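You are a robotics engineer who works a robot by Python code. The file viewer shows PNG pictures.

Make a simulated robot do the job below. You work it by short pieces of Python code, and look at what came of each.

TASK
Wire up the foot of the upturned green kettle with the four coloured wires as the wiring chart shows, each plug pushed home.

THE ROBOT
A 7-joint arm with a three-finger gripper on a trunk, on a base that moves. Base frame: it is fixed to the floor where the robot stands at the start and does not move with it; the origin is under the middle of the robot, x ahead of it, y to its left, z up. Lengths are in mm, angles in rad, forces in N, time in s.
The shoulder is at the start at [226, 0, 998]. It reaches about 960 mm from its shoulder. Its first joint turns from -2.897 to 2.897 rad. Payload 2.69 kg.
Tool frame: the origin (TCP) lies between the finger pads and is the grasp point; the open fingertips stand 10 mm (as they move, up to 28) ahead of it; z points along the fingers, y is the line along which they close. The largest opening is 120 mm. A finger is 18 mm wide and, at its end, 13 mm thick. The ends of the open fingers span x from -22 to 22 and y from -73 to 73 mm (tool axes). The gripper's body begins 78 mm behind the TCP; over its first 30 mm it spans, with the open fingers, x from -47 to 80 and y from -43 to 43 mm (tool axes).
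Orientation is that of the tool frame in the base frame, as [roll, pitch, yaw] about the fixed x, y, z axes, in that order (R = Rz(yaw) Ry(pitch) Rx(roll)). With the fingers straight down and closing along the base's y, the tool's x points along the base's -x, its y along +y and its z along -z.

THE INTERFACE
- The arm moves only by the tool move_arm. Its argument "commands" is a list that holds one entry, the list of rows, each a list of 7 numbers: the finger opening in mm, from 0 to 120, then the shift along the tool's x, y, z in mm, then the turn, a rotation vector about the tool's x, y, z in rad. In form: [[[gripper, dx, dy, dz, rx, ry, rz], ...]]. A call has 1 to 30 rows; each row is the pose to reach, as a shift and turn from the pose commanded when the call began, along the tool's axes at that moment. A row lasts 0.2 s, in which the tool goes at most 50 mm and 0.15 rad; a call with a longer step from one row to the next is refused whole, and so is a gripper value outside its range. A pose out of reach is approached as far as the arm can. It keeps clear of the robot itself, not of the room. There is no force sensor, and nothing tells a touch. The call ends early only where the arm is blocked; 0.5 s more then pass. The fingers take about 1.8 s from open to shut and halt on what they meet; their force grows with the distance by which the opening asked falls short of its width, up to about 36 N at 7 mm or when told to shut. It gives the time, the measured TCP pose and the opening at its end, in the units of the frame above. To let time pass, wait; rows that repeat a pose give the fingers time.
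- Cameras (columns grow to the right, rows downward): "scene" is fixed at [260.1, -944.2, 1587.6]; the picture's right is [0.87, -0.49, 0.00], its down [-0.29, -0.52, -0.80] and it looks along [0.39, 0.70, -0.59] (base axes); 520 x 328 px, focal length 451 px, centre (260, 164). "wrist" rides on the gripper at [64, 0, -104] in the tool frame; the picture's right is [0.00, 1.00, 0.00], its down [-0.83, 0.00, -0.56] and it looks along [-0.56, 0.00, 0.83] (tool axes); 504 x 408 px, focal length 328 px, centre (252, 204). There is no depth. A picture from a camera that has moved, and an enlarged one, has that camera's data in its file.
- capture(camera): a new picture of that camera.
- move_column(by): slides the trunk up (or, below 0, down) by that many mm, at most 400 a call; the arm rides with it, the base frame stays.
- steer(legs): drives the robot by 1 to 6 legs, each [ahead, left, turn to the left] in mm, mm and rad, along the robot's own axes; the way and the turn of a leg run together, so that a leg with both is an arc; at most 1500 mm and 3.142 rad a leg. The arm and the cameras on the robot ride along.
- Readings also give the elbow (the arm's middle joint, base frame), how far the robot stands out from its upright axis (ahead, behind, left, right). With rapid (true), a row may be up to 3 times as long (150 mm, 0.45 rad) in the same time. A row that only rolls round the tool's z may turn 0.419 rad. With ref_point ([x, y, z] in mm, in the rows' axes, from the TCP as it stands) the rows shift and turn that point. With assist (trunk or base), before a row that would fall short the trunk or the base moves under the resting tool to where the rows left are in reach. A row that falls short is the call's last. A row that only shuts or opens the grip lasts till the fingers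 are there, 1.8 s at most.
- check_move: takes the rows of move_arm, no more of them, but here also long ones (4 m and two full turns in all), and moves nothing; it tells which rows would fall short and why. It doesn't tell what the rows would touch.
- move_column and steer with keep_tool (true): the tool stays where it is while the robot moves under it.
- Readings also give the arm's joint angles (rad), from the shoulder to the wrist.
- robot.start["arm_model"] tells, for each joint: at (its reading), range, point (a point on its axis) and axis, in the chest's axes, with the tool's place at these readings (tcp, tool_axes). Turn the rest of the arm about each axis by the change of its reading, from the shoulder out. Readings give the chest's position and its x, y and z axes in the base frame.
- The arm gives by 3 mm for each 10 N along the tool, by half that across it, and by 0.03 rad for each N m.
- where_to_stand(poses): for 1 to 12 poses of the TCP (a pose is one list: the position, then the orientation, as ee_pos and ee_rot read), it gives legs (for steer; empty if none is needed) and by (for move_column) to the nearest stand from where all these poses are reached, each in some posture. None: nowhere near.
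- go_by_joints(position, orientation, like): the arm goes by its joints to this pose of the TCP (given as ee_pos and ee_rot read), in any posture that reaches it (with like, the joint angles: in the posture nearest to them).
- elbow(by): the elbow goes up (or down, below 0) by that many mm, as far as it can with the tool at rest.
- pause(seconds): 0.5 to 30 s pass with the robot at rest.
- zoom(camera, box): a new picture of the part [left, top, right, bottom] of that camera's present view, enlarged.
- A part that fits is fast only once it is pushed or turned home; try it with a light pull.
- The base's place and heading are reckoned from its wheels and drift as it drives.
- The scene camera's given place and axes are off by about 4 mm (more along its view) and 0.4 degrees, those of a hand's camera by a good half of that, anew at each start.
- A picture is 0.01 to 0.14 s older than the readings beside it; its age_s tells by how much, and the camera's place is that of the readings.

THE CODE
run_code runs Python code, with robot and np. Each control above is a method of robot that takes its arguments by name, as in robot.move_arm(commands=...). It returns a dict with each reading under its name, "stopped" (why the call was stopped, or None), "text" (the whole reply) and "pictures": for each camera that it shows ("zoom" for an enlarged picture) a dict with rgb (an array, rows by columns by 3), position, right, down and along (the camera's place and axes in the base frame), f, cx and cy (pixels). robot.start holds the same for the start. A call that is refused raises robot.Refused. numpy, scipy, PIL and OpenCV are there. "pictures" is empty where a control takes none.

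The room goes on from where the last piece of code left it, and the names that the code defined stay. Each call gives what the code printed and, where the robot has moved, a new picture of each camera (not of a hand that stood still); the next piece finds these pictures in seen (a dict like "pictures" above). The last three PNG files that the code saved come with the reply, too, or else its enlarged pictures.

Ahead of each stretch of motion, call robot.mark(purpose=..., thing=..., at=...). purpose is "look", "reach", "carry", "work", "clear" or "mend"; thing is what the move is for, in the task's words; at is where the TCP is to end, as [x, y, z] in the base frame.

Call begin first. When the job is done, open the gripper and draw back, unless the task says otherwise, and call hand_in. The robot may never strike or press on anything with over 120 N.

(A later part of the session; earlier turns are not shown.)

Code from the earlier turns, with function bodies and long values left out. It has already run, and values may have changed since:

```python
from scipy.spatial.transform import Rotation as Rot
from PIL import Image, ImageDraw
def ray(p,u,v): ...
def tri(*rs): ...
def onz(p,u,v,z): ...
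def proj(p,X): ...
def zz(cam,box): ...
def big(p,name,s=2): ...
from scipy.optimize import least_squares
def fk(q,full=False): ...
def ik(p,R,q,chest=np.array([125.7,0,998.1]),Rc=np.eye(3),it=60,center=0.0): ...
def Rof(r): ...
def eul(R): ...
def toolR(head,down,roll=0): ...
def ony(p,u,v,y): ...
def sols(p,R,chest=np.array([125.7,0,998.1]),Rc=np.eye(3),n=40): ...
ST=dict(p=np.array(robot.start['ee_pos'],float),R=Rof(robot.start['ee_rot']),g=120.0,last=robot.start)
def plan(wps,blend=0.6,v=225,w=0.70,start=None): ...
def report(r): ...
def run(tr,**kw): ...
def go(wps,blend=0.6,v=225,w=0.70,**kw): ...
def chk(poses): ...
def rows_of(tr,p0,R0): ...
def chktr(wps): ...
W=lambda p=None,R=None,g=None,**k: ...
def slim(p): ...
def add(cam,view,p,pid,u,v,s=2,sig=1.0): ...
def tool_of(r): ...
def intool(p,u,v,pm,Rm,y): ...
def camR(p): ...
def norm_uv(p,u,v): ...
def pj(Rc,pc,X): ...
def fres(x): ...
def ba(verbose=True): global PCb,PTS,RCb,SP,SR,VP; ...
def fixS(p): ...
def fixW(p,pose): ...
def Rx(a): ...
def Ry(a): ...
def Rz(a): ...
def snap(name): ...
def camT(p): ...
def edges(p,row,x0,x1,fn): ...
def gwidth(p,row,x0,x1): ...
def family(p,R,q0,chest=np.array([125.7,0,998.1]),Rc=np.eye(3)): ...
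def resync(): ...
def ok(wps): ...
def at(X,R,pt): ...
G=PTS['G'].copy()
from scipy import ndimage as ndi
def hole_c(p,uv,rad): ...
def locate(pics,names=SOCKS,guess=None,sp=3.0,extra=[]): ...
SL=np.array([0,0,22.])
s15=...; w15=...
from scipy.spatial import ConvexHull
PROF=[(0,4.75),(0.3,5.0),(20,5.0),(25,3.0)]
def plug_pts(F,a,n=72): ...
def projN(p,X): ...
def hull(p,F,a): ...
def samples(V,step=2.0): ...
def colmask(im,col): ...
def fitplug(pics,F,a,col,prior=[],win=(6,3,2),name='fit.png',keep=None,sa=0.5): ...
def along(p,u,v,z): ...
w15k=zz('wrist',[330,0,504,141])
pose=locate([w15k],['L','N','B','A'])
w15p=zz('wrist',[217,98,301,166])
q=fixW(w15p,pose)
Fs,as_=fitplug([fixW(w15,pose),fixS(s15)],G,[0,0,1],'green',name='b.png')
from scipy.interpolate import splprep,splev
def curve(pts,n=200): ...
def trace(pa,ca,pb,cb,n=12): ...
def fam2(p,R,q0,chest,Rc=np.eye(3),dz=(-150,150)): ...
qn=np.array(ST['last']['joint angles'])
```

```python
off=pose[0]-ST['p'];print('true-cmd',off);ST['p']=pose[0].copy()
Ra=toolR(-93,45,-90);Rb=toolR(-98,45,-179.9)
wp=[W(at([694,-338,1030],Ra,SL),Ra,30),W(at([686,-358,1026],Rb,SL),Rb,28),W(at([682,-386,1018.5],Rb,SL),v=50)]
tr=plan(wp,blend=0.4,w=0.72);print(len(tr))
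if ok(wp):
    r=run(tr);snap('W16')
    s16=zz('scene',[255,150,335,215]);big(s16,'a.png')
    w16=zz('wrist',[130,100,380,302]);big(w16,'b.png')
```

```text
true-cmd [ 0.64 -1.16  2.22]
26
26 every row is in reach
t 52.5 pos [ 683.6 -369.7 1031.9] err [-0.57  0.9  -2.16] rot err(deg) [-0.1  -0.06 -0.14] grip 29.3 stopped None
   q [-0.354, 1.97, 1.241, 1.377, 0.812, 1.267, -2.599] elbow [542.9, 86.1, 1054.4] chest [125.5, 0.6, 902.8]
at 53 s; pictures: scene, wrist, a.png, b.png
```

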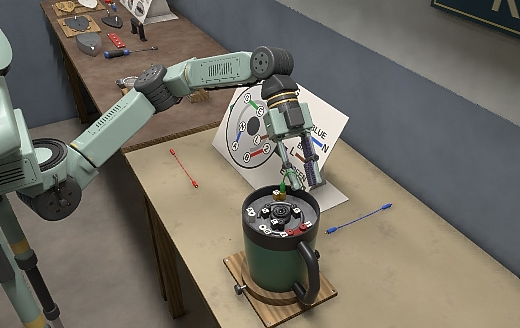

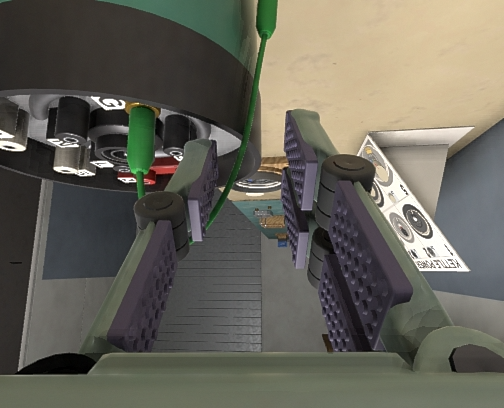

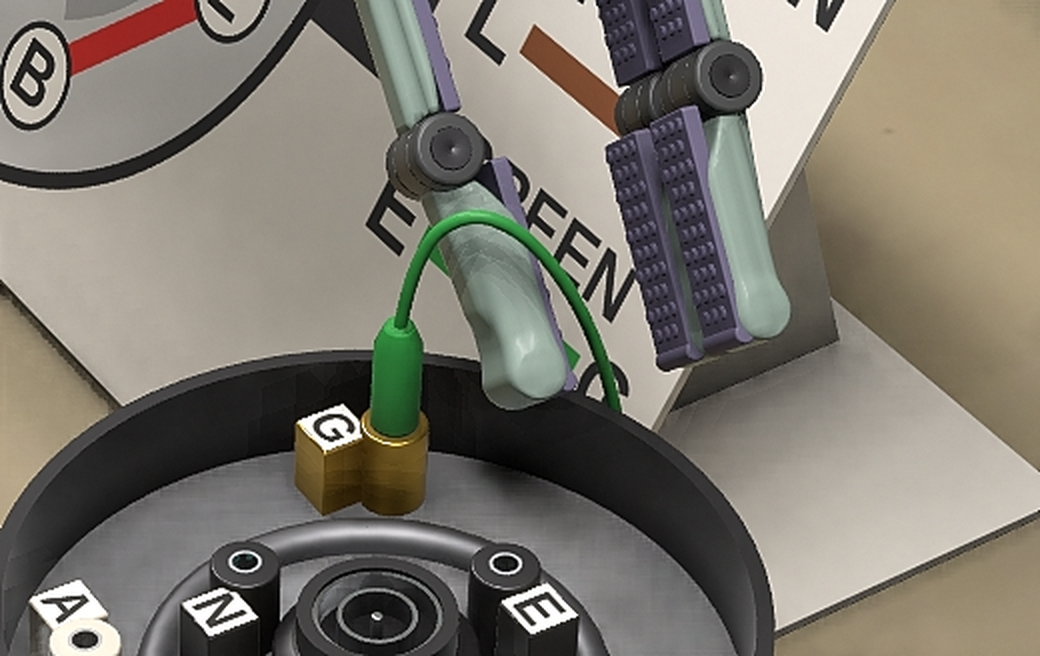

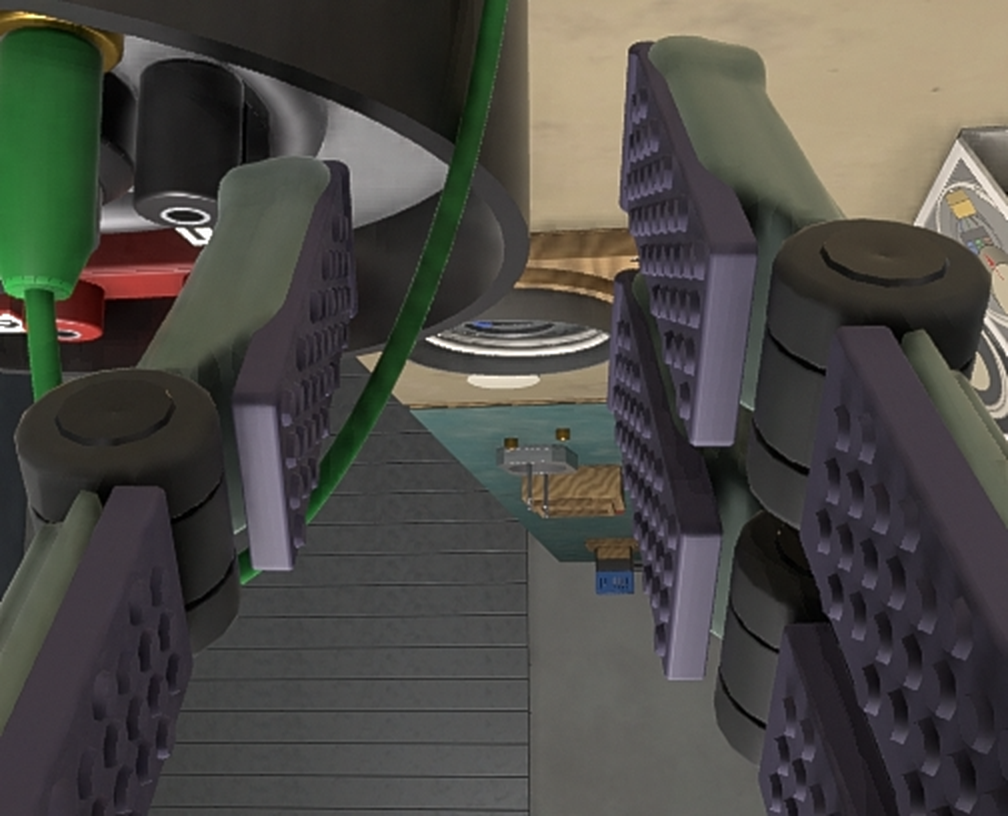

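```python
ST['p']=ST['p']+[-0.3,0.5,-1.5]
Rb=toolR(-96,45,-179.9)
wp=[W(at([706,-386,1018],Rb,SL),Rb,18,v=45),W(at([706,-384,972],Rb,SL),v=60)]
if ok(wp):
    r=go(wp,blend=0.25);snap('W17')
    s17=zz('scene',[255,150,335,215]);big(s17,'a.png')
    w17=zz('wrist',[150,30,350,192]);big(w17,'b.png')
```

```text
8 every row is in reach
rows 8
t 54.5 pos [ 706.8 -370.1  985.3] err [-0.83 -1.57 -2.26] rot err(deg) [-0.13  0.19 -0.27] grip 18.1 stopped None
   q [-0.37, 1.916, 1.3, 1.408, 0.852, 1.199, -2.581] elbow [552.3, 90.8, 1032.1] chest [125.5, 0.6, 902.8]
at 55 s; pictures: scene, wrist, a.png, b.png
```

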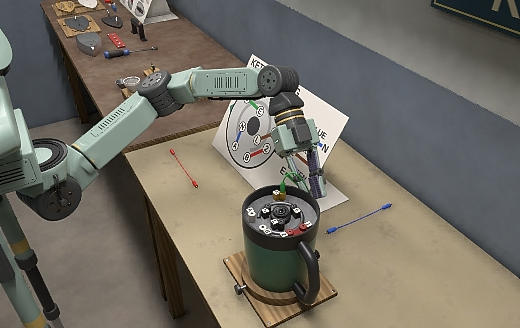

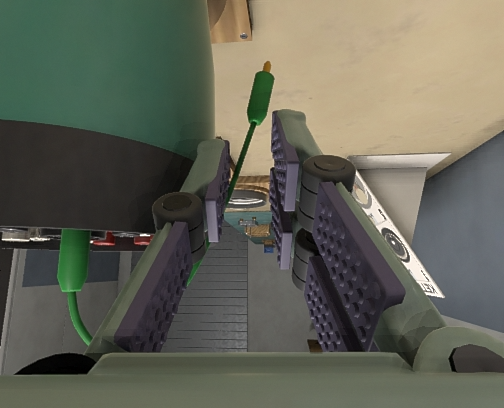

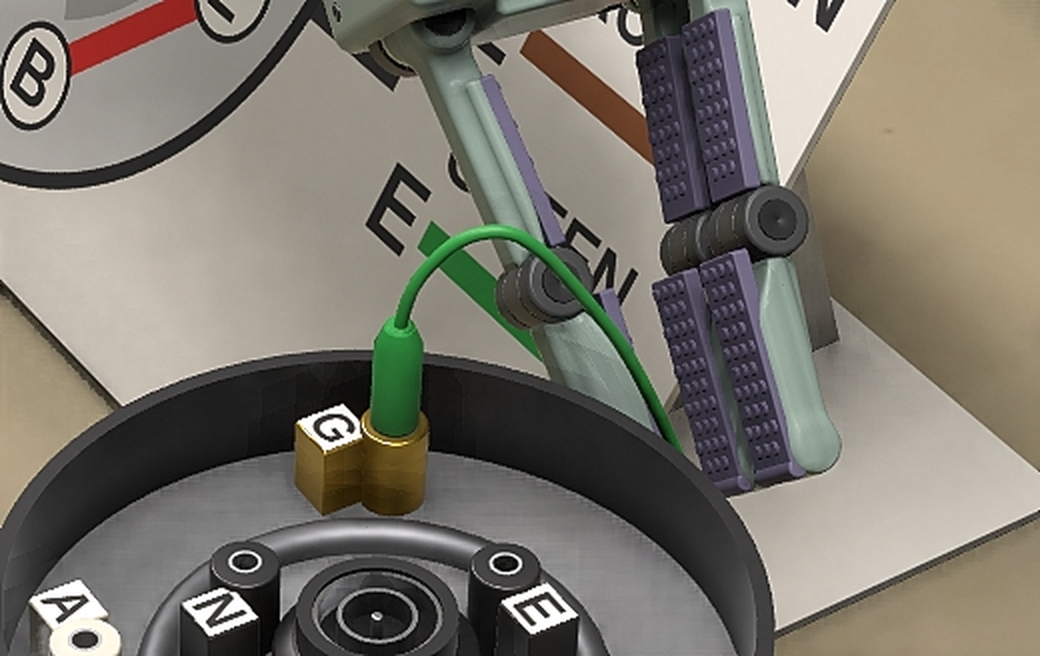

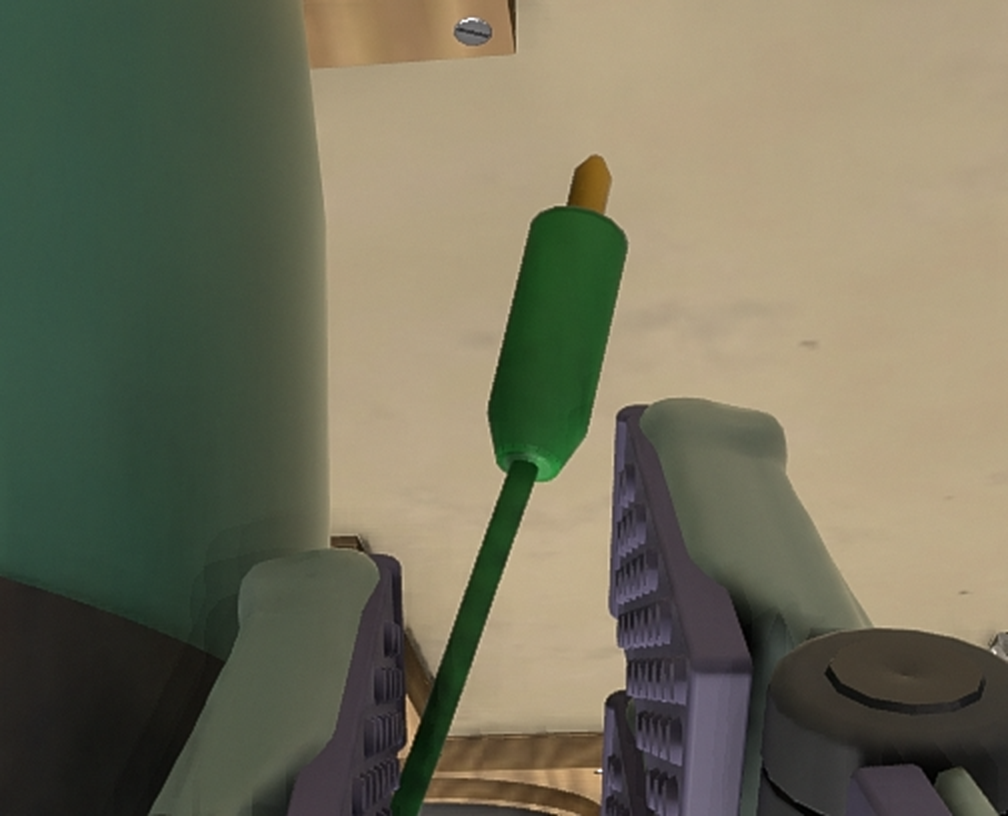

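```python
def camTp(p):
    q=camT(p);return q
def guess(q,uvF,uvS,wpx):
    """face centre, shoulder centre (2x px), widths in 2x px at both"""
    out=[]
    for uv,w in zip((uvF,uvS),wpx):
        o,d=ray(q,uv[0]/2,uv[1]/2);D=10*q['f']/(w/2);out.append(o+d*D/(d@q['along']))
    return out[0],(out[1]-out[0])/np.linalg.norm(out[1]-out[0])
w17p=zz('wrist',[217,55,307,135])
q=camT(w17);F,a=guess(q,(579,235),(540,420),(97,102));print(F,a)
Ft,at_=fitplug([camT(w17p)],F,a,'green',win=(10,5,2))
pm,Rm=tool_of(ST['last']);print('world',pm+Rm@Ft,Rm@at_)
```

```text
[24.73  8.01 73.29] [-0.56 -0.18 -0.81]
face [26.25  7.81 66.78] axis [-0.725, -0.212, -0.655] tip [33.21  9.84 73.07] n [332] med 0.44 sd [0.02 0.01 0.09] [0.18 0.19]
world [ 711.26 -399.6   919.58] [-0.21 -0.02  0.98]
at 55 s; pictures: fit.png
```

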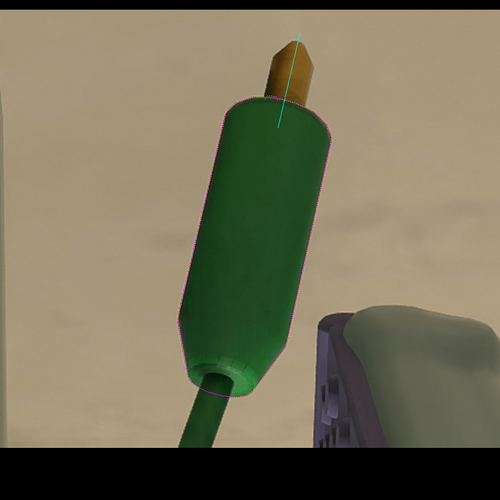

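```python
ST['p']=ST['p']+[-0.5,-0.8,-1.5]
GP2=np.array([6.5,0,22.3])
Rb=toolR(-96,52,-179.9)
tg=pm+Rm@(Ft+at_*16);tg[0]=705.5;print(tg)
wp=[W(at(tg+[0,0,22],Rb,GP2),Rb,20,v=60),W(at(tg,Rb,GP2),v=50)]
if ok(wp):
    r=go(wp,blend=0.25);snap('W18')
    w18=zz('wrist',[192,80,312,177]);big(w18,'b.png')
```

```text
[ 705.5  -399.96  935.2 ]
6 every row is in reach
rows 6
t 56.2 pos [ 705.6 -389.7  957.3] err [-0.79  1.7   0.52] rot err(deg) [ 0.   -0.1  -0.09] grip 19.5 stopped None
   q [-0.281, 1.958, 1.389, 1.368, 0.894, 1.23, -2.611] elbow [551.3, 59.1, 1046.4] chest [125.5, 0.5, 902.8]
at 56 s; pictures: scene, wrist, b.png
```

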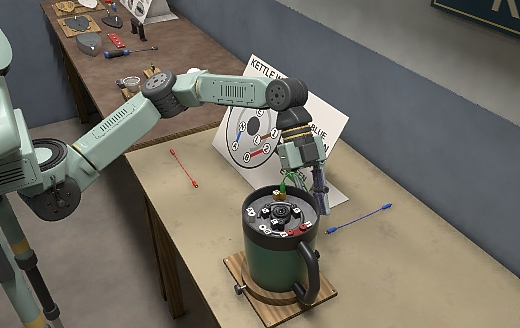

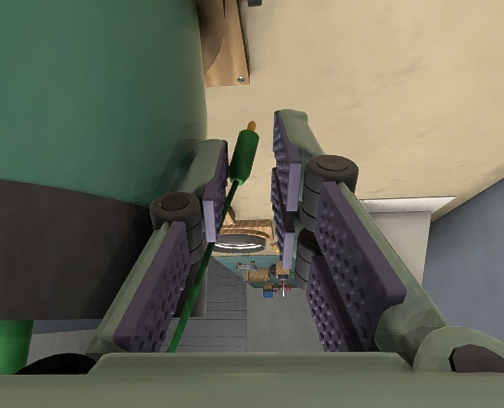

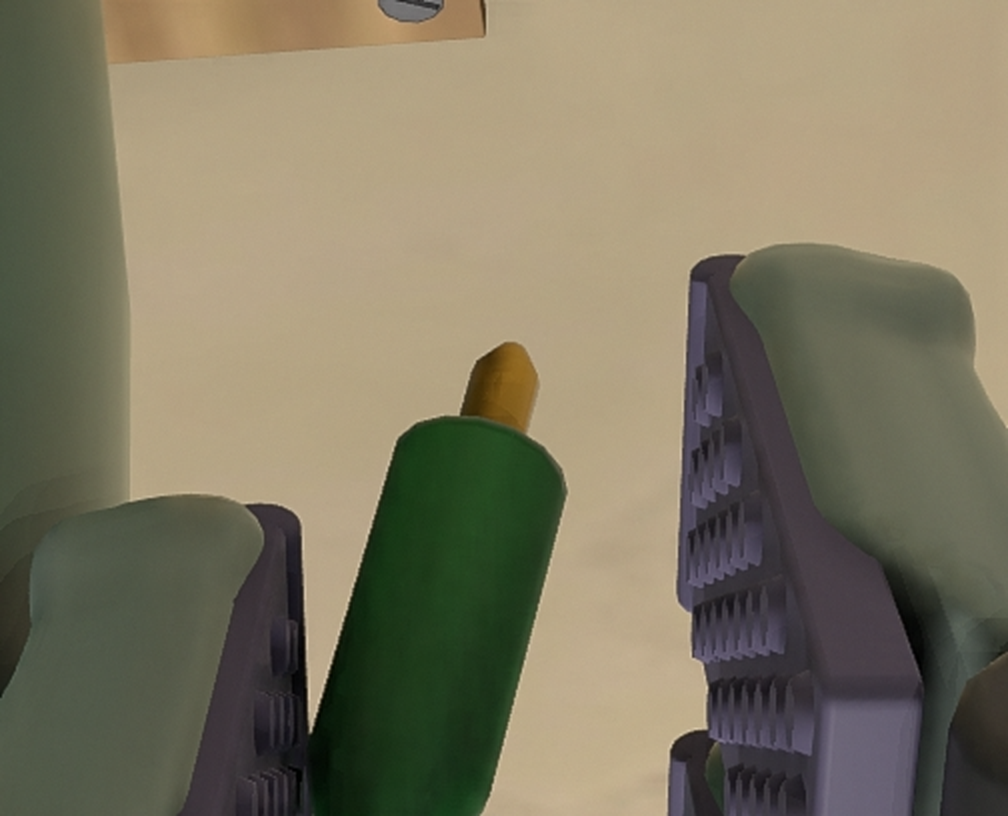

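```python
w18=zz('wrist',[197,112,297,193]);big(w18,'b.png')
q=camT(w18)
F,a=guess(q,(525,255),(440,595),(205,215));print(F,a)
Ft,at_=fitplug([q],F,a,'green',win=(12,6,2));print('s16',Ft+16*at_,'alpha',np.degrees(np.arctan2(-at_[0],-at_[2])))
pm,Rm=tool_of(ST['last']);print('world',pm+Rm@Ft,Rm@at_)
```

```text
[ 2.06 -0.14 47.17] [-0.53 -0.2  -0.82]
face [ 5.23 -0.   41.21] axis [-0.541, -0.224, -0.811] tip [10.43  2.14 49.  ] n [339] med 0.44 sd [0.03 0.01 0.07] [0.18 0.08]
s16 [-3.43 -3.58 28.24] alpha 33.725515592545996
world [ 703.41 -410.83  921.6 ] [-0.22  0.1   0.97]
at 56 s; pictures: b.png, fit.png
```

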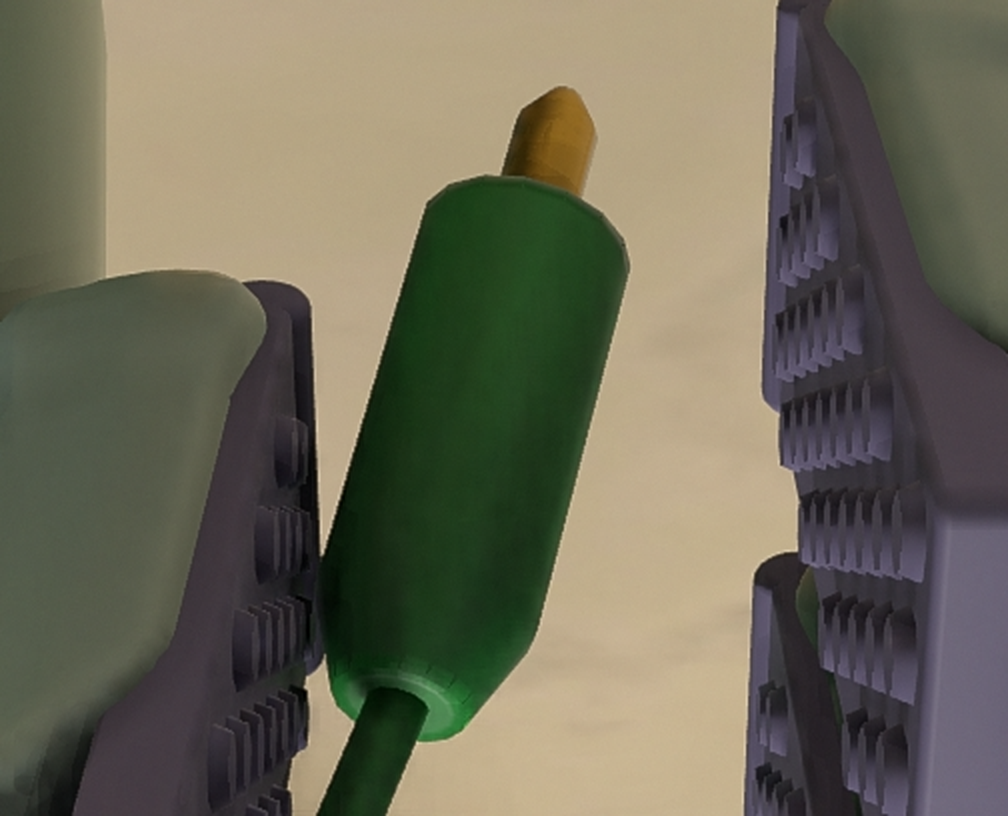

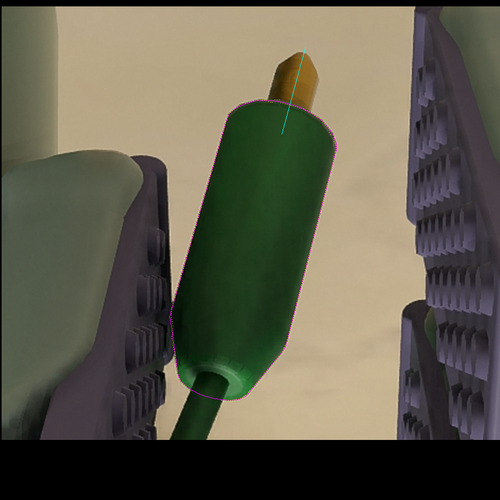

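```python
KC=np.array([608.3,-413.0])
qw=fixW(w18,(pm,Rm))
for uv in[(100,50),(106,200)]:
    o,d=ray(qw,uv[0]/2,uv[1]/2);t=((KC-o[:2])@d[:2])/(d[:2]@d[:2]);X=o+d*t;print(X,np.linalg.norm(X[:2]-KC))
dv=Rm@np.array([-10.5,0,6.3]);dv[0]=0.3;print(dv)
for c in[(-9,-23,25),(9,-23,25),(-9,-28,-25),(9,-28,-25)]:
    X=pm+dv+Rm@c;print(X,np.linalg.norm(X[:2]-KC))
r=go([W(ST['p']+dv,v=60)],blend=0.15);snap('W19')
w19=zz('wrist',[197,100,297,181]);big(w19,'b.png')
```

```text
[ 677.23 -431.17  896.3 ] 71.28141816578845
[ 677.98 -431.05  905.91] 71.9759592218208
[  0.3  -12.08   1.5 ]
[ 680.66 -421.67  944.57] 72.87631484604977
[ 682.21 -407.57  933.49] 74.11302122041413
[ 678.88 -390.52  983.96] 74.07427150868074
[ 680.44 -376.42  972.88] 80.88033785401022
rows 2
t 57.0 pos [ 706.5 -401.8  958.3] err [-0.19  1.68  0.03] rot err(deg) [ 0.06 -0.11 -0.03] grip 19.4 stopped None
   q [-0.243, 1.962, 1.401, 1.335, 0.897, 1.232, -2.615] elbow [554.2, 46.2, 1047.6] chest [125.6, 0.7, 902.8]
at 57 s; pictures: scene, wrist, b.png
```

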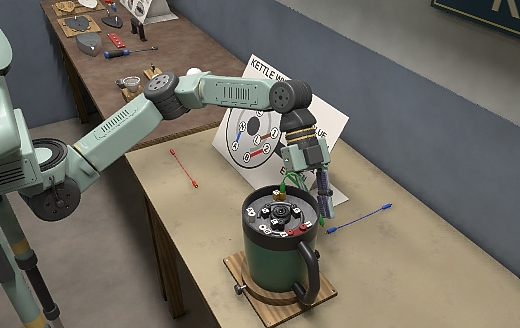

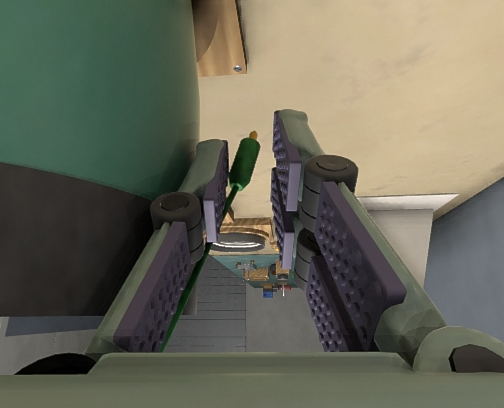

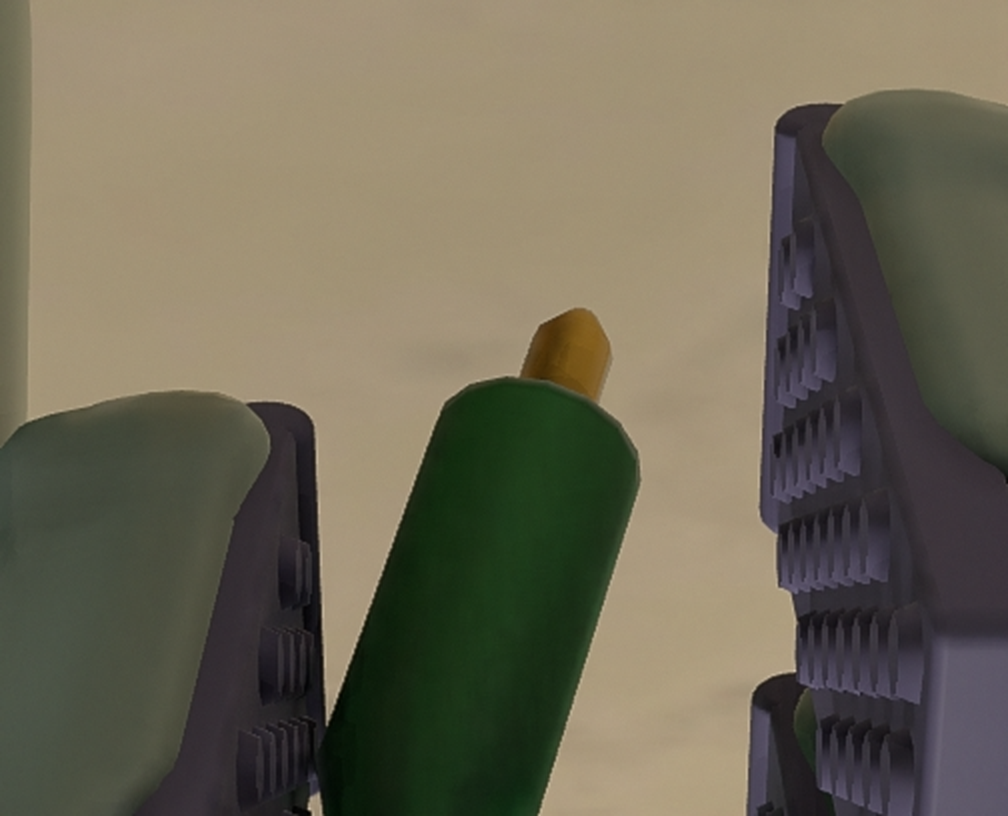

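```python
w19=zz('wrist',[192,122,302,211]);big(w19,'b.png')
q=camT(w19)
Ft,at_=fitplug([q],Ft+[-4,1,-1],[-0.43,-0.26,-0.86],'green',win=(16,8,4,2));print('s16',Ft+16*at_,'s20',Ft+20*at_,'alpha',np.degrees(np.arctan2(-at_[0],-at_[2])))
pm,Rm=tool_of(ST['last']);print('world',pm+Rm@Ft,Rm@at_)
s19=zz('scene',[270,160,350,240]);big(s19,'a.png')
```

```text
face [ 1.26  0.57 40.  ] axis [-0.421, -0.248, -0.873] tip [ 5.3   2.94 48.37] n [298] med 0.34 sd [0.03 0.01 0.07] [0.12 0.03]
s16 [-5.47 -3.4  26.03] s20 [-7.16 -4.39 22.54] alpha 25.746507805078558
world [ 704.64 -425.33  925.98] [-0.23  0.23  0.95]
at 57 s; pictures: b.png, fit.png, a.png
```

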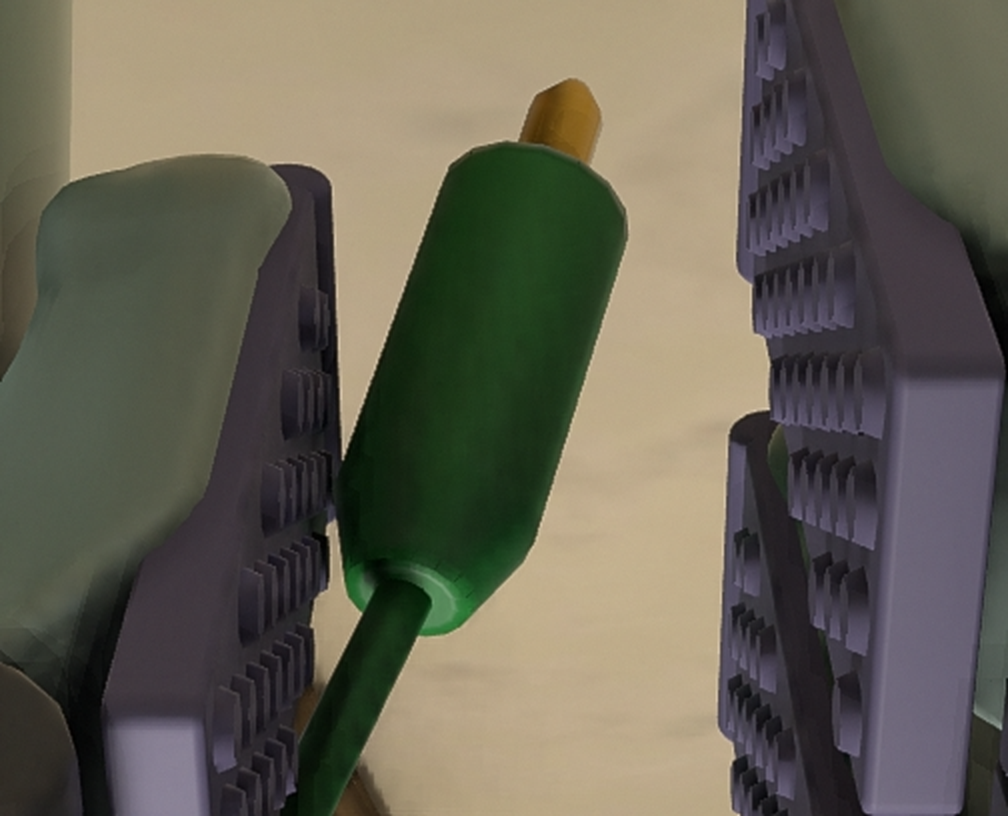

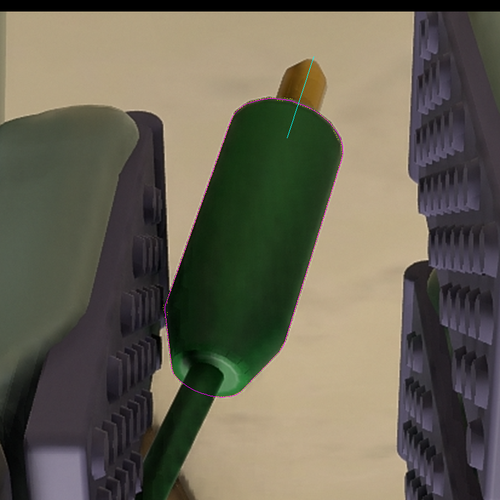

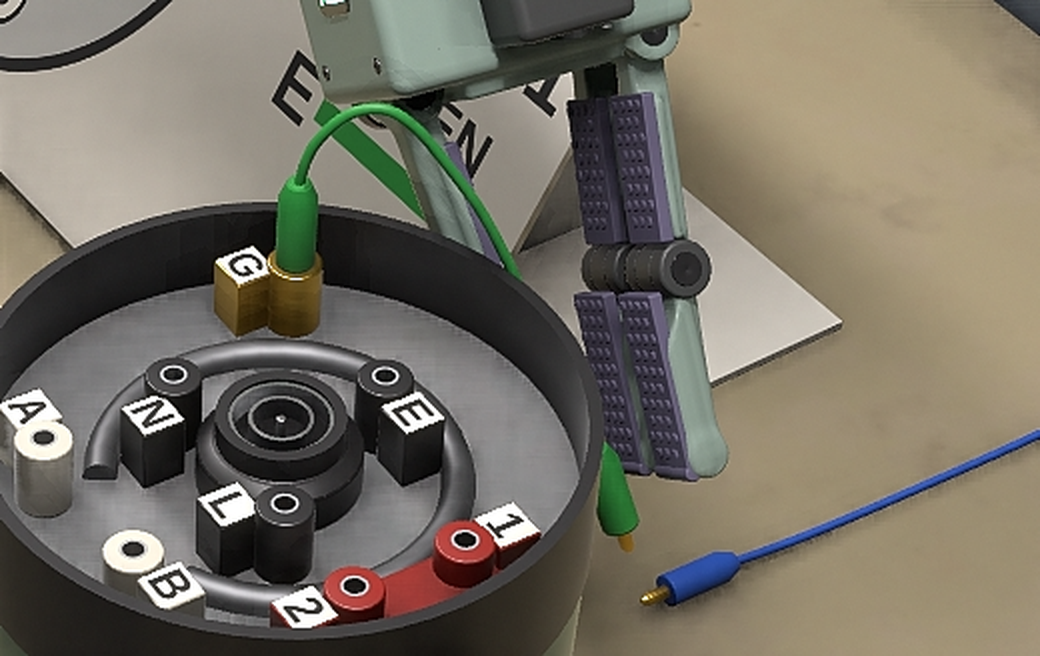

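```python
F2,a2=fitplug([fixW(w19,(pm,Rm)),fixS(s19)],pm+Rm@Ft,Rm@at_,'green',win=(5,3,2),name='c.png');print(Rm.T@(F2-pm),Rm.T@a2)
p1=ST['p']+Rm@np.array([0.2,0,1.6])+[0.5,0,0]
r=run([(p1,ST['R'],19.9),(p1,ST['R'],6.5),(p1,ST['R'],6.5)]);snap('W20')
w20=zz('wrist',[192,122,302,211]);big(w20,'b.png')
s20=zz('scene',[285,190,345,240]);big(s20,'a.png')
```

```text
face [ 704.65 -425.26  926.02] axis [-0.227, 0.231, 0.946] tip [ 706.83 -427.48  916.93] n [298, 47] med 0.41 sd [0.01 0.07 0.05] [0.1  0.11]
[ 1.29  0.57 39.92] [-0.42 -0.25 -0.87]
t 58.3 pos [ 707.1 -404.2  957.5] err [-0.    0.11  0.61] rot err(deg) [-0.05 -0.05 -0.12] grip 9.9 stopped None
   q [-0.239, 1.96, 1.403, 1.333, 0.899, 1.23, -2.613] elbow [555.8, 45.1, 1047.0] chest [125.5, 0.6, 902.8]
at 58 s; pictures: scene, wrist, c.png, b.png, a.png
```

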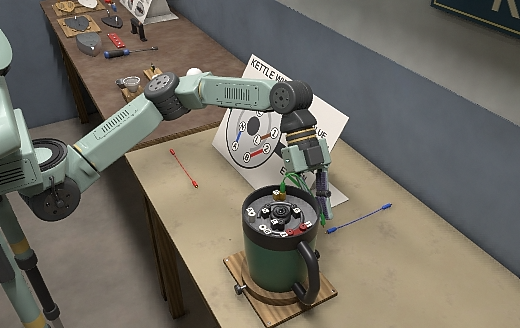

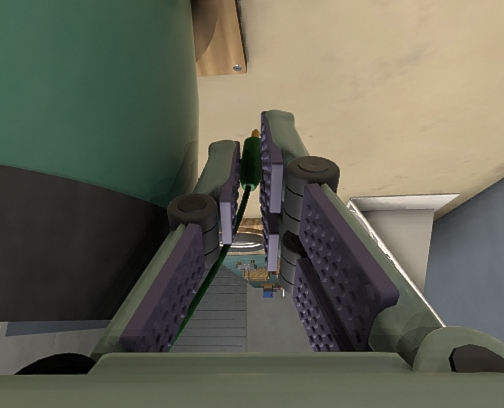

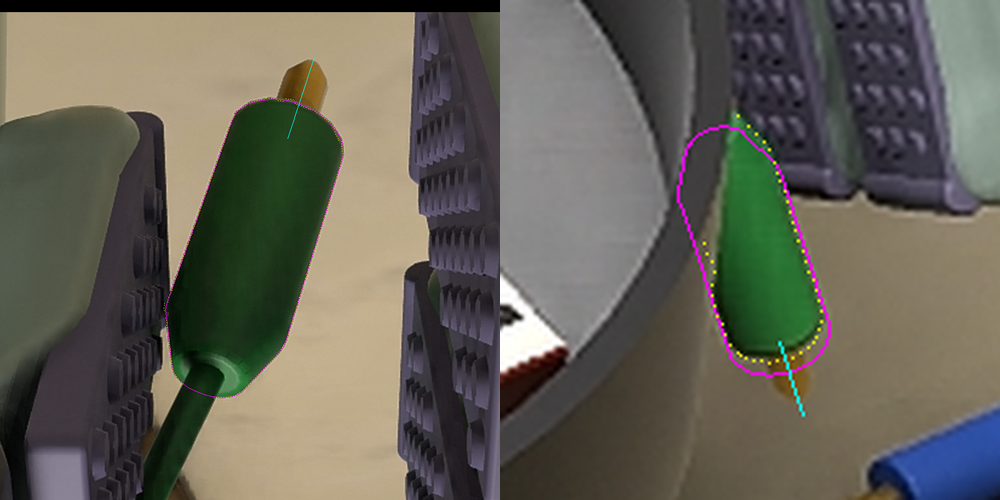

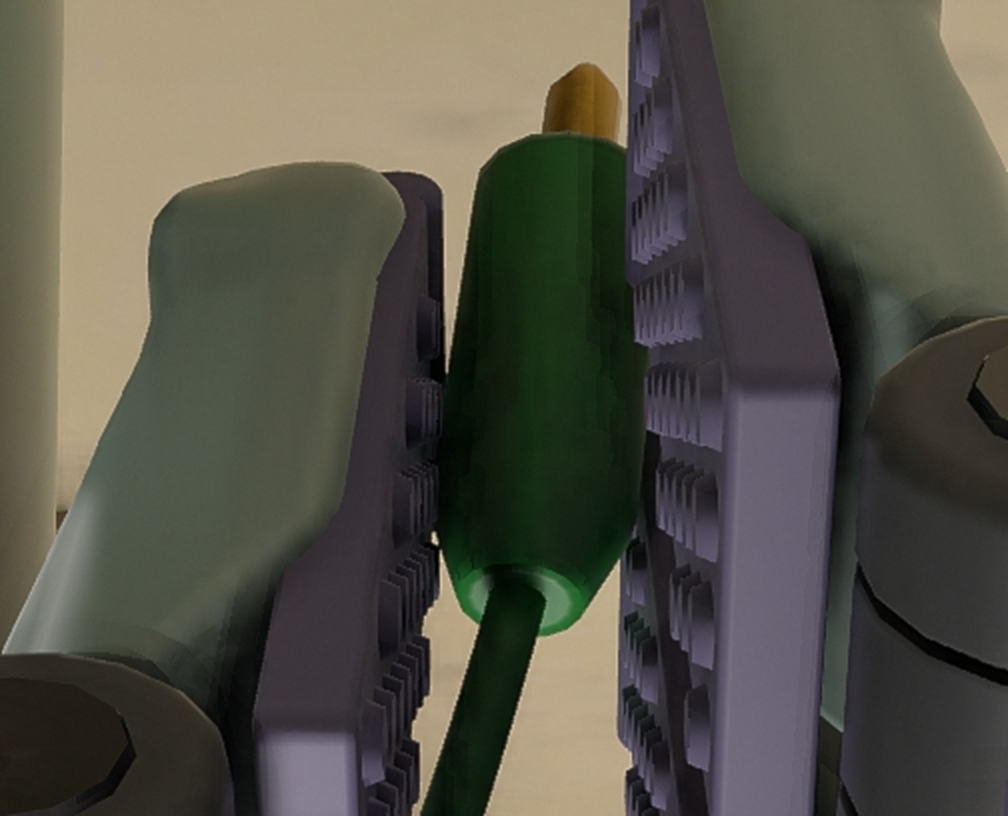

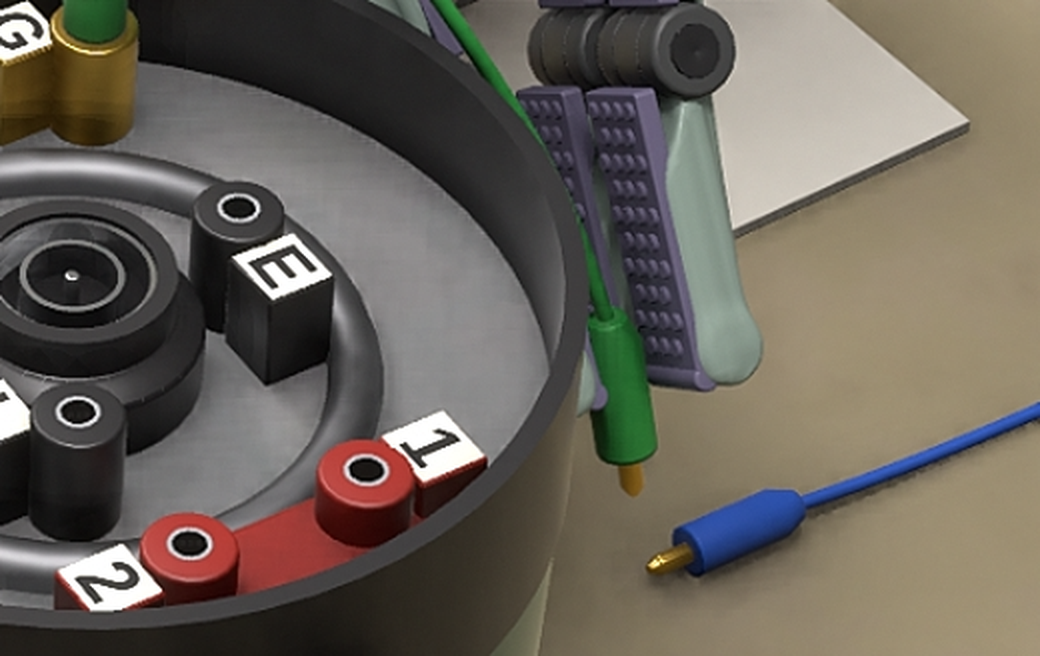

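```python
pm,Rm=tool_of(ST['last'])
Ft,at_=fitplug([camT(w20)],[1.3,2.2,40],[-0.42,-0.1,-0.9],'green',win=(12,6,3,2),keep=lambda j,x: not(x[0]>612 and x[1]<330));print('s20',Ft+20*at_,'alpha',np.degrees(np.arctan2(-at_[0],-at_[2])))
Fw,aw=fitplug([fixS(s20)],pm+Rm@Ft,Rm@at_,'green',win=(8,4,2),name='c.png',prior=[lambda F,a:(F-(pm+Rm@Ft))/1.0,lambda F,a:(a-Rm@at_)/0.03],keep=lambda j,x:x[0]>598 or x[1]>420);print(Rm.T@(Fw-pm),Rm.T@aw)
o,d=ray(camT(w20),587/2,66/2);print('tip ray',[o+d*(z-o[2])/d[2] for z in(46,48,50)])
```

```text
face [ 1.97  2.45 40.05] axis [-0.45, -0.105, -0.887] tip [ 6.29  3.45 48.56] n [228] med 0.71 sd [0.08 0.01 0.2 ] [0.28 0.08]
s20 [-7.02  0.35 22.3 ] alpha 26.883172415793315
face [ 707.52 -423.77  924.66] axis [-0.073, 0.264, 0.962] tip [ 708.21 -426.3   915.43] n [67] med 0.46 sd [0.6  0.69 0.89] [0.49 0.69]
[ 4.96  2.46 37.83] [-0.39 -0.1  -0.91]
tip ray [array([ 6.69,  3.22, 46.  ]), array([ 5.93,  3.26, 48.  ]), array([ 5.16,  3.3 , 50.  ])]
at 58 s; pictures: fit.png, c.png
```

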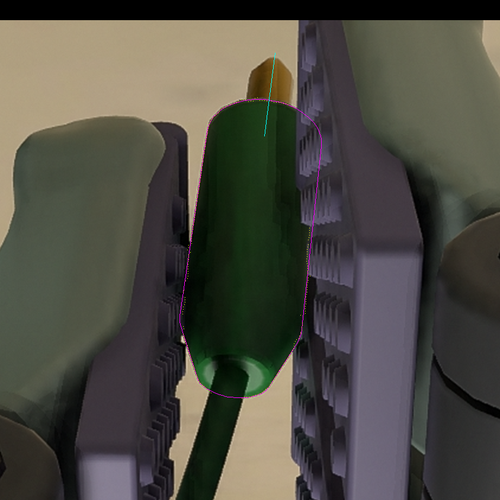

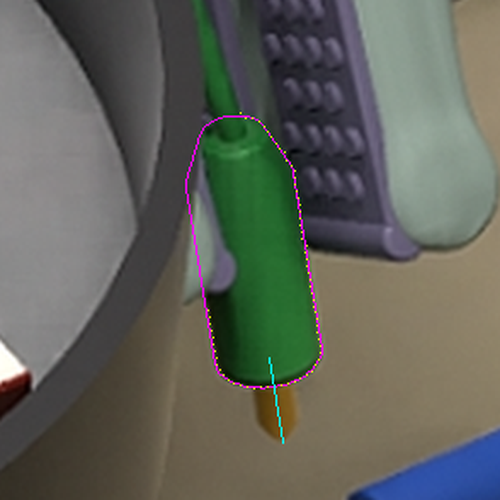

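```python
def alignR(head,a_tool,ref):
    """tool orientation nearest to ref that turns a_tool to world up"""
    a=ref@(a_tool/np.linalg.norm(a_tool));ax=np.cross(a,[0,0,1.]);n=np.linalg.norm(ax)
    return Rot.from_rotvec(ax/n*np.arctan2(n,a[2])).as_matrix()@ref if n>1e-9 else ref
A2=np.array([-0.43,-0.105,-0.897]);TIP=np.array([6.3,3.2,47.0]);E=PTS['E'].copy()
Re=alignR(0,A2,toolR(-132,64,180))
robot.mark(purpose='carry',thing='second green plug to socket E',at=list(at(E,Re,TIP)))
r=robot.move_column(by=105);ST['p']=ST['p']+[0,0,105];report(r)
wp=[W(at(E+[12,0,20],Re,TIP),Re),W(at(E+[0,0,7],Re,TIP),v=40)]
if ok(wp):
    r=go(wp,v=100,w=0.5,blend=0.4);snap('W21')
    w21=zz('wrist',[192,80,322,200]);big(w21,'b.png')
    s21=zz('scene',[250,155,335,225]);big(s21,'a.png')
```

```text
t 60.1 pos [ 707.  -402.8 1062.5] err [-0.1   1.51  0.61] rot err(deg) [-0.04  0.04 -0.08] grip 9.9 stopped None
   q [-0.239, 1.957, 1.395, 1.332, 0.906, 1.237, -2.618] elbow [557.2, 47.4, 1147.3] chest [126.2, 1.1, 1007.0]
9 every row is in reach
rows 12
t 62.8 pos [ 647.9 -402.7 1052. ] err [-0.2   0.66  0.65] rot err(deg) [ 0.21 -0.23  0.11] grip 9.9 stopped None
   q [0.047, 1.953, 1.433, 1.018, 0.85, 1.768, -2.112] elbow [555.6, -46.9, 1143.6] chest [126.1, 1.0, 1007.1]
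at 63 s; pictures: scene, wrist, b.png, a.png
```

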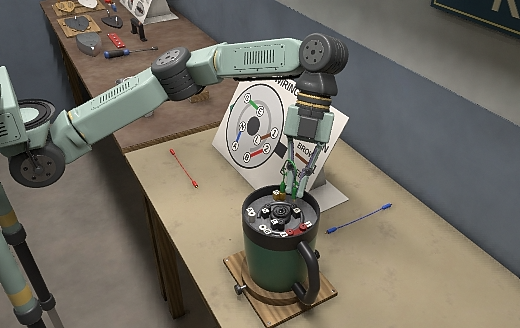

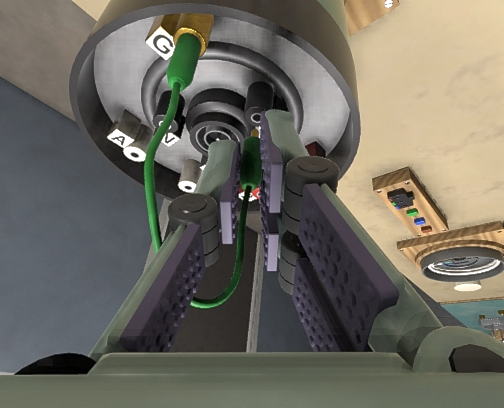

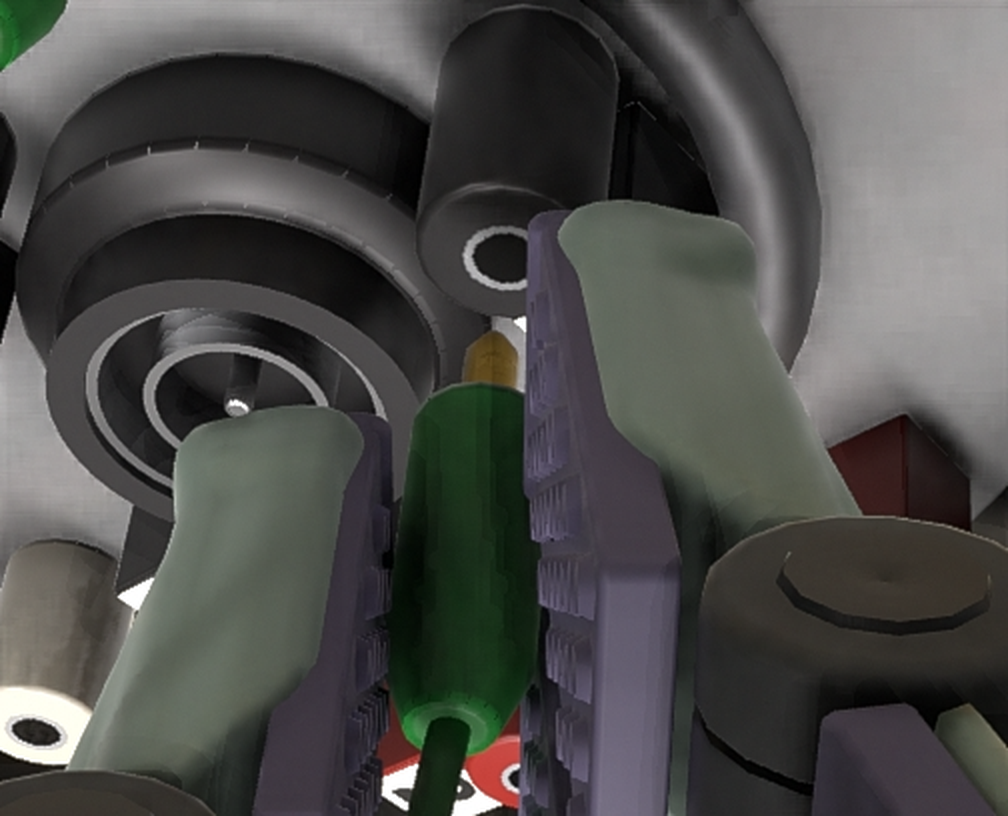

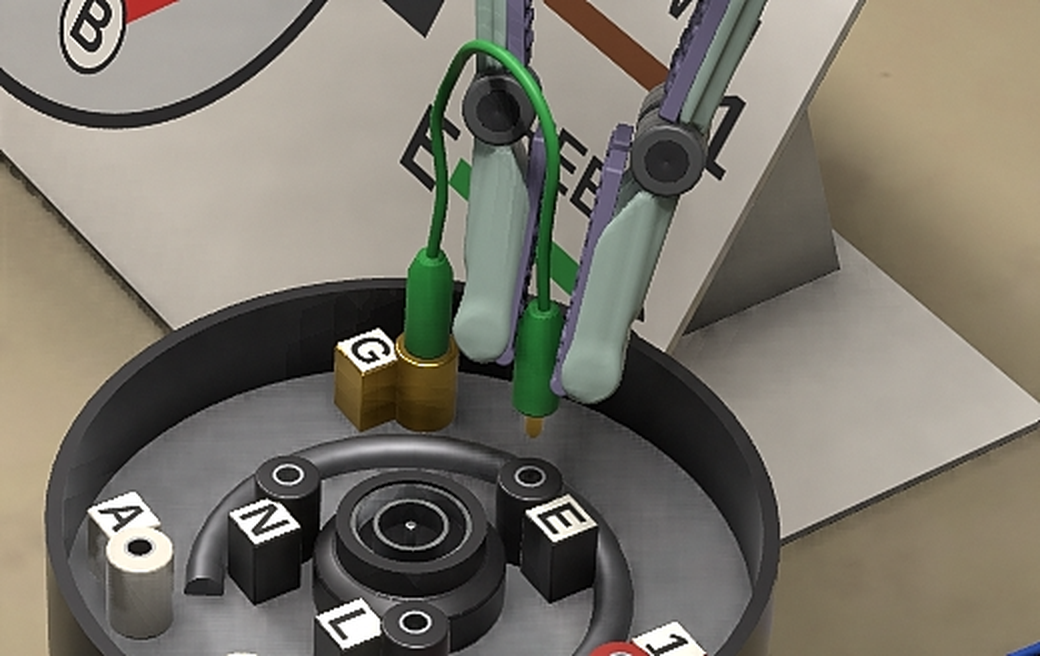

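```python
w21k=zz('wrist',[100,80,220,200])
pose=locate([w21k,w21],['A','B','N'],extra=[('E',w21,np.array([503,258])/2)])
s21b=zz('scene',[272,175,312,205]);big(s21b,'a.png')
qw=fixW(w21,pose);qs=fixS(s21b)
print('E scene',hole_c(s21b,proj(qs,E),7)*2,proj(qs,E)*2)
Fw,aw=fitplug([qw,qs],pose[0]+pose[1]@(TIP+9*A2),[0,0,1],'green',win=(8,4,2),keep=lambda j,x: j==1 or not(x[0]>515 and x[1]<520))
print('tip-E',Fw-9*aw-E,'tilt',np.degrees(aw[:2]))
print(tri(ray(qw,494/2,333/2),ray(fixS(s21),534/2,437/2)),E)
```

```text
locate [('E', [503.0, 258.0]), ('A', [332.2, 510.5]), ('B', [695.8, 732.6]), ('B', [36.1, 732.5])] shift [ 0.72 -0.6   0.73] [ 0.13 -0.01 -0.18] res [ 0.6  0.1  0.   0.9 -0.3 -0.5 -0.2 -0.4]
Traceback (most recent call last):
  File "code55", line 6, in <module>
    print('E scene',hole_c(s21b,proj(qs,E),7)*2,proj(qs,E)*2)
                    ~~~~~~~~~~~~~~~~~~~~~~~~~^~
TypeError: unsupported operand type(s) for *: 'NoneType' and 'int'
at 63 s; pictures: a.png
```

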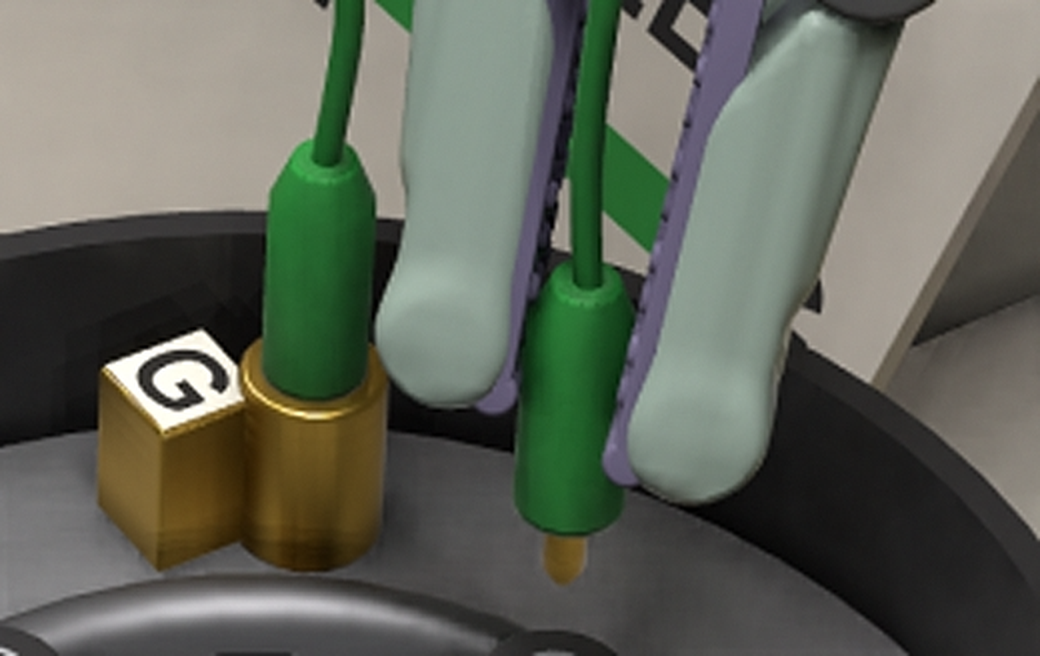

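```python
q21=fixS(s21);print('E scene',hole_c(q21,proj(q21,E),7)*2,proj(q21,E)*2)
Fw,aw=fitplug([qw,qs],pose[0]+pose[1]@(TIP+9*A2),[0,0,1],'green',win=(8,4,2),keep=lambda j,x: (j==1 and (x[1]>490 or x[1]<330 or (x[0]<560 and x[1]>420))) or (j==0 and not(x[0]>515 and x[1]<520)))
print('tip-E',Fw-9*aw-E,'tilt',np.degrees(aw[:2]))
T=tri(ray(qw,494/2,333/2),ray(qs,563/2,583/2));print(T,T[0]-E)
print('tool',pose[1].T@(Fw-pose[0]),pose[1].T@aw)
```

```text
Traceback (most recent call last):
  File "code56", line 2, in <module>
    q21=fixS(s21);print('E scene',hole_c(q21,proj(q21,E),7)*2,proj(q21,E)*2)
                                  ~~~~~~~~~~~~~~~~~~~~~~~~~^~
TypeError: unsupported operand type(s) for *: 'NoneType' and 'int'
at 63 s; pictures: none, as the robot has not moved
```

```python
print('E scene',proj(q21,E)*2,'seen (530,476)')
Fw,aw=fitplug([qw,qs],pose[0]+pose[1]@(TIP+9*A2),[0,0,1],'green',win=(8,4,2),keep=lambda j,x: (j==1 and (x[1]>490 or x[1]<330 or (x[0]<560 and x[1]>420))) or (j==0 and not(x[0]>515 and x[1]<520)))
print('tip-E',Fw-9*aw-E,'tilt',np.degrees(aw[:2]))
T=tri(ray(qw,494/2,333/2),ray(qs,563/2,583/2));print(T,T[0]-E)
print('tool',pose[1].T@(Fw-pose[0]),pose[1].T@aw)
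```

```text
E scene [530.64 476.18] seen (530,476)
face [ 638.69 -412.32 1017.7 ] axis [0.031, 0.025, 0.999] tip [ 638.39 -412.56 1008.11] n [163, 103] med 2.09 sd [0.03 0.02 0.02] [0.09 0.13]
tip-E [1.25 0.66 9.55] tilt [1.78 1.43]
(array([ 638.37, -411.93, 1008.32]), [0.1, 0.1]) [1.21 1.27 9.17]
tool [ 2.82  2.37 37.33] [-0.39 -0.1  -0.92]
at 63 s; pictures: fit.png
```

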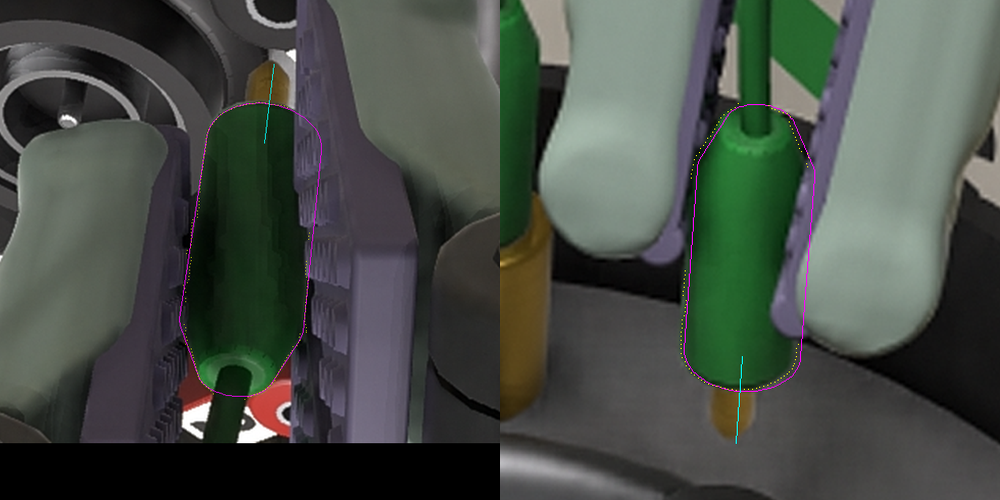

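```python
def correct(pose,tip,a,target,dz):
    """commanded pose that puts the tip dz over target with the axis upright"""
    ax=np.cross(a,[0,0,1.]);dR=Rot.from_rotvec(ax).as_matrix()
    tt=pose[1].T@(tip-pose[0]);Rn=dR@ST['R']
    cur=ST['p']+ST['R']@tt
    return cur+(target+[0,0,dz]-tip)-Rn@tt,Rn
robot.mark(purpose='work',thing='push the green plug into socket E',at=list(ST['p']+[-1,-1,-19]))
p1,R1=correct(pose,E+[1.2,1.1,9.2],np.array([0.026,0.025,1]),E,3)
r=go([W(p1,R1,v=25),W(p1+[0,0,-9],v=15)],blend=0.2);snap('W22')
w22=zz('wrist',[192,80,322,200]);big(w22,'b.png')
s22=zz('scene',[272,182,312,212]);big(s22,'a.png')
```

```text
rows 6
t 64.3 pos [ 645.3 -405.4 1039.4] err [-0.45  0.17  2.78] rot err(deg) [-0.22 -0.23  0.23] grip 9.9 stopped None
   q [0.04, 1.95, 1.447, 1.061, 0.869, 1.742, -2.126] elbow [556.4, -49.5, 1143.4] chest [125.9, 1.2, 1007.2]
at 64 s; pictures: scene, wrist, b.png, a.png
```

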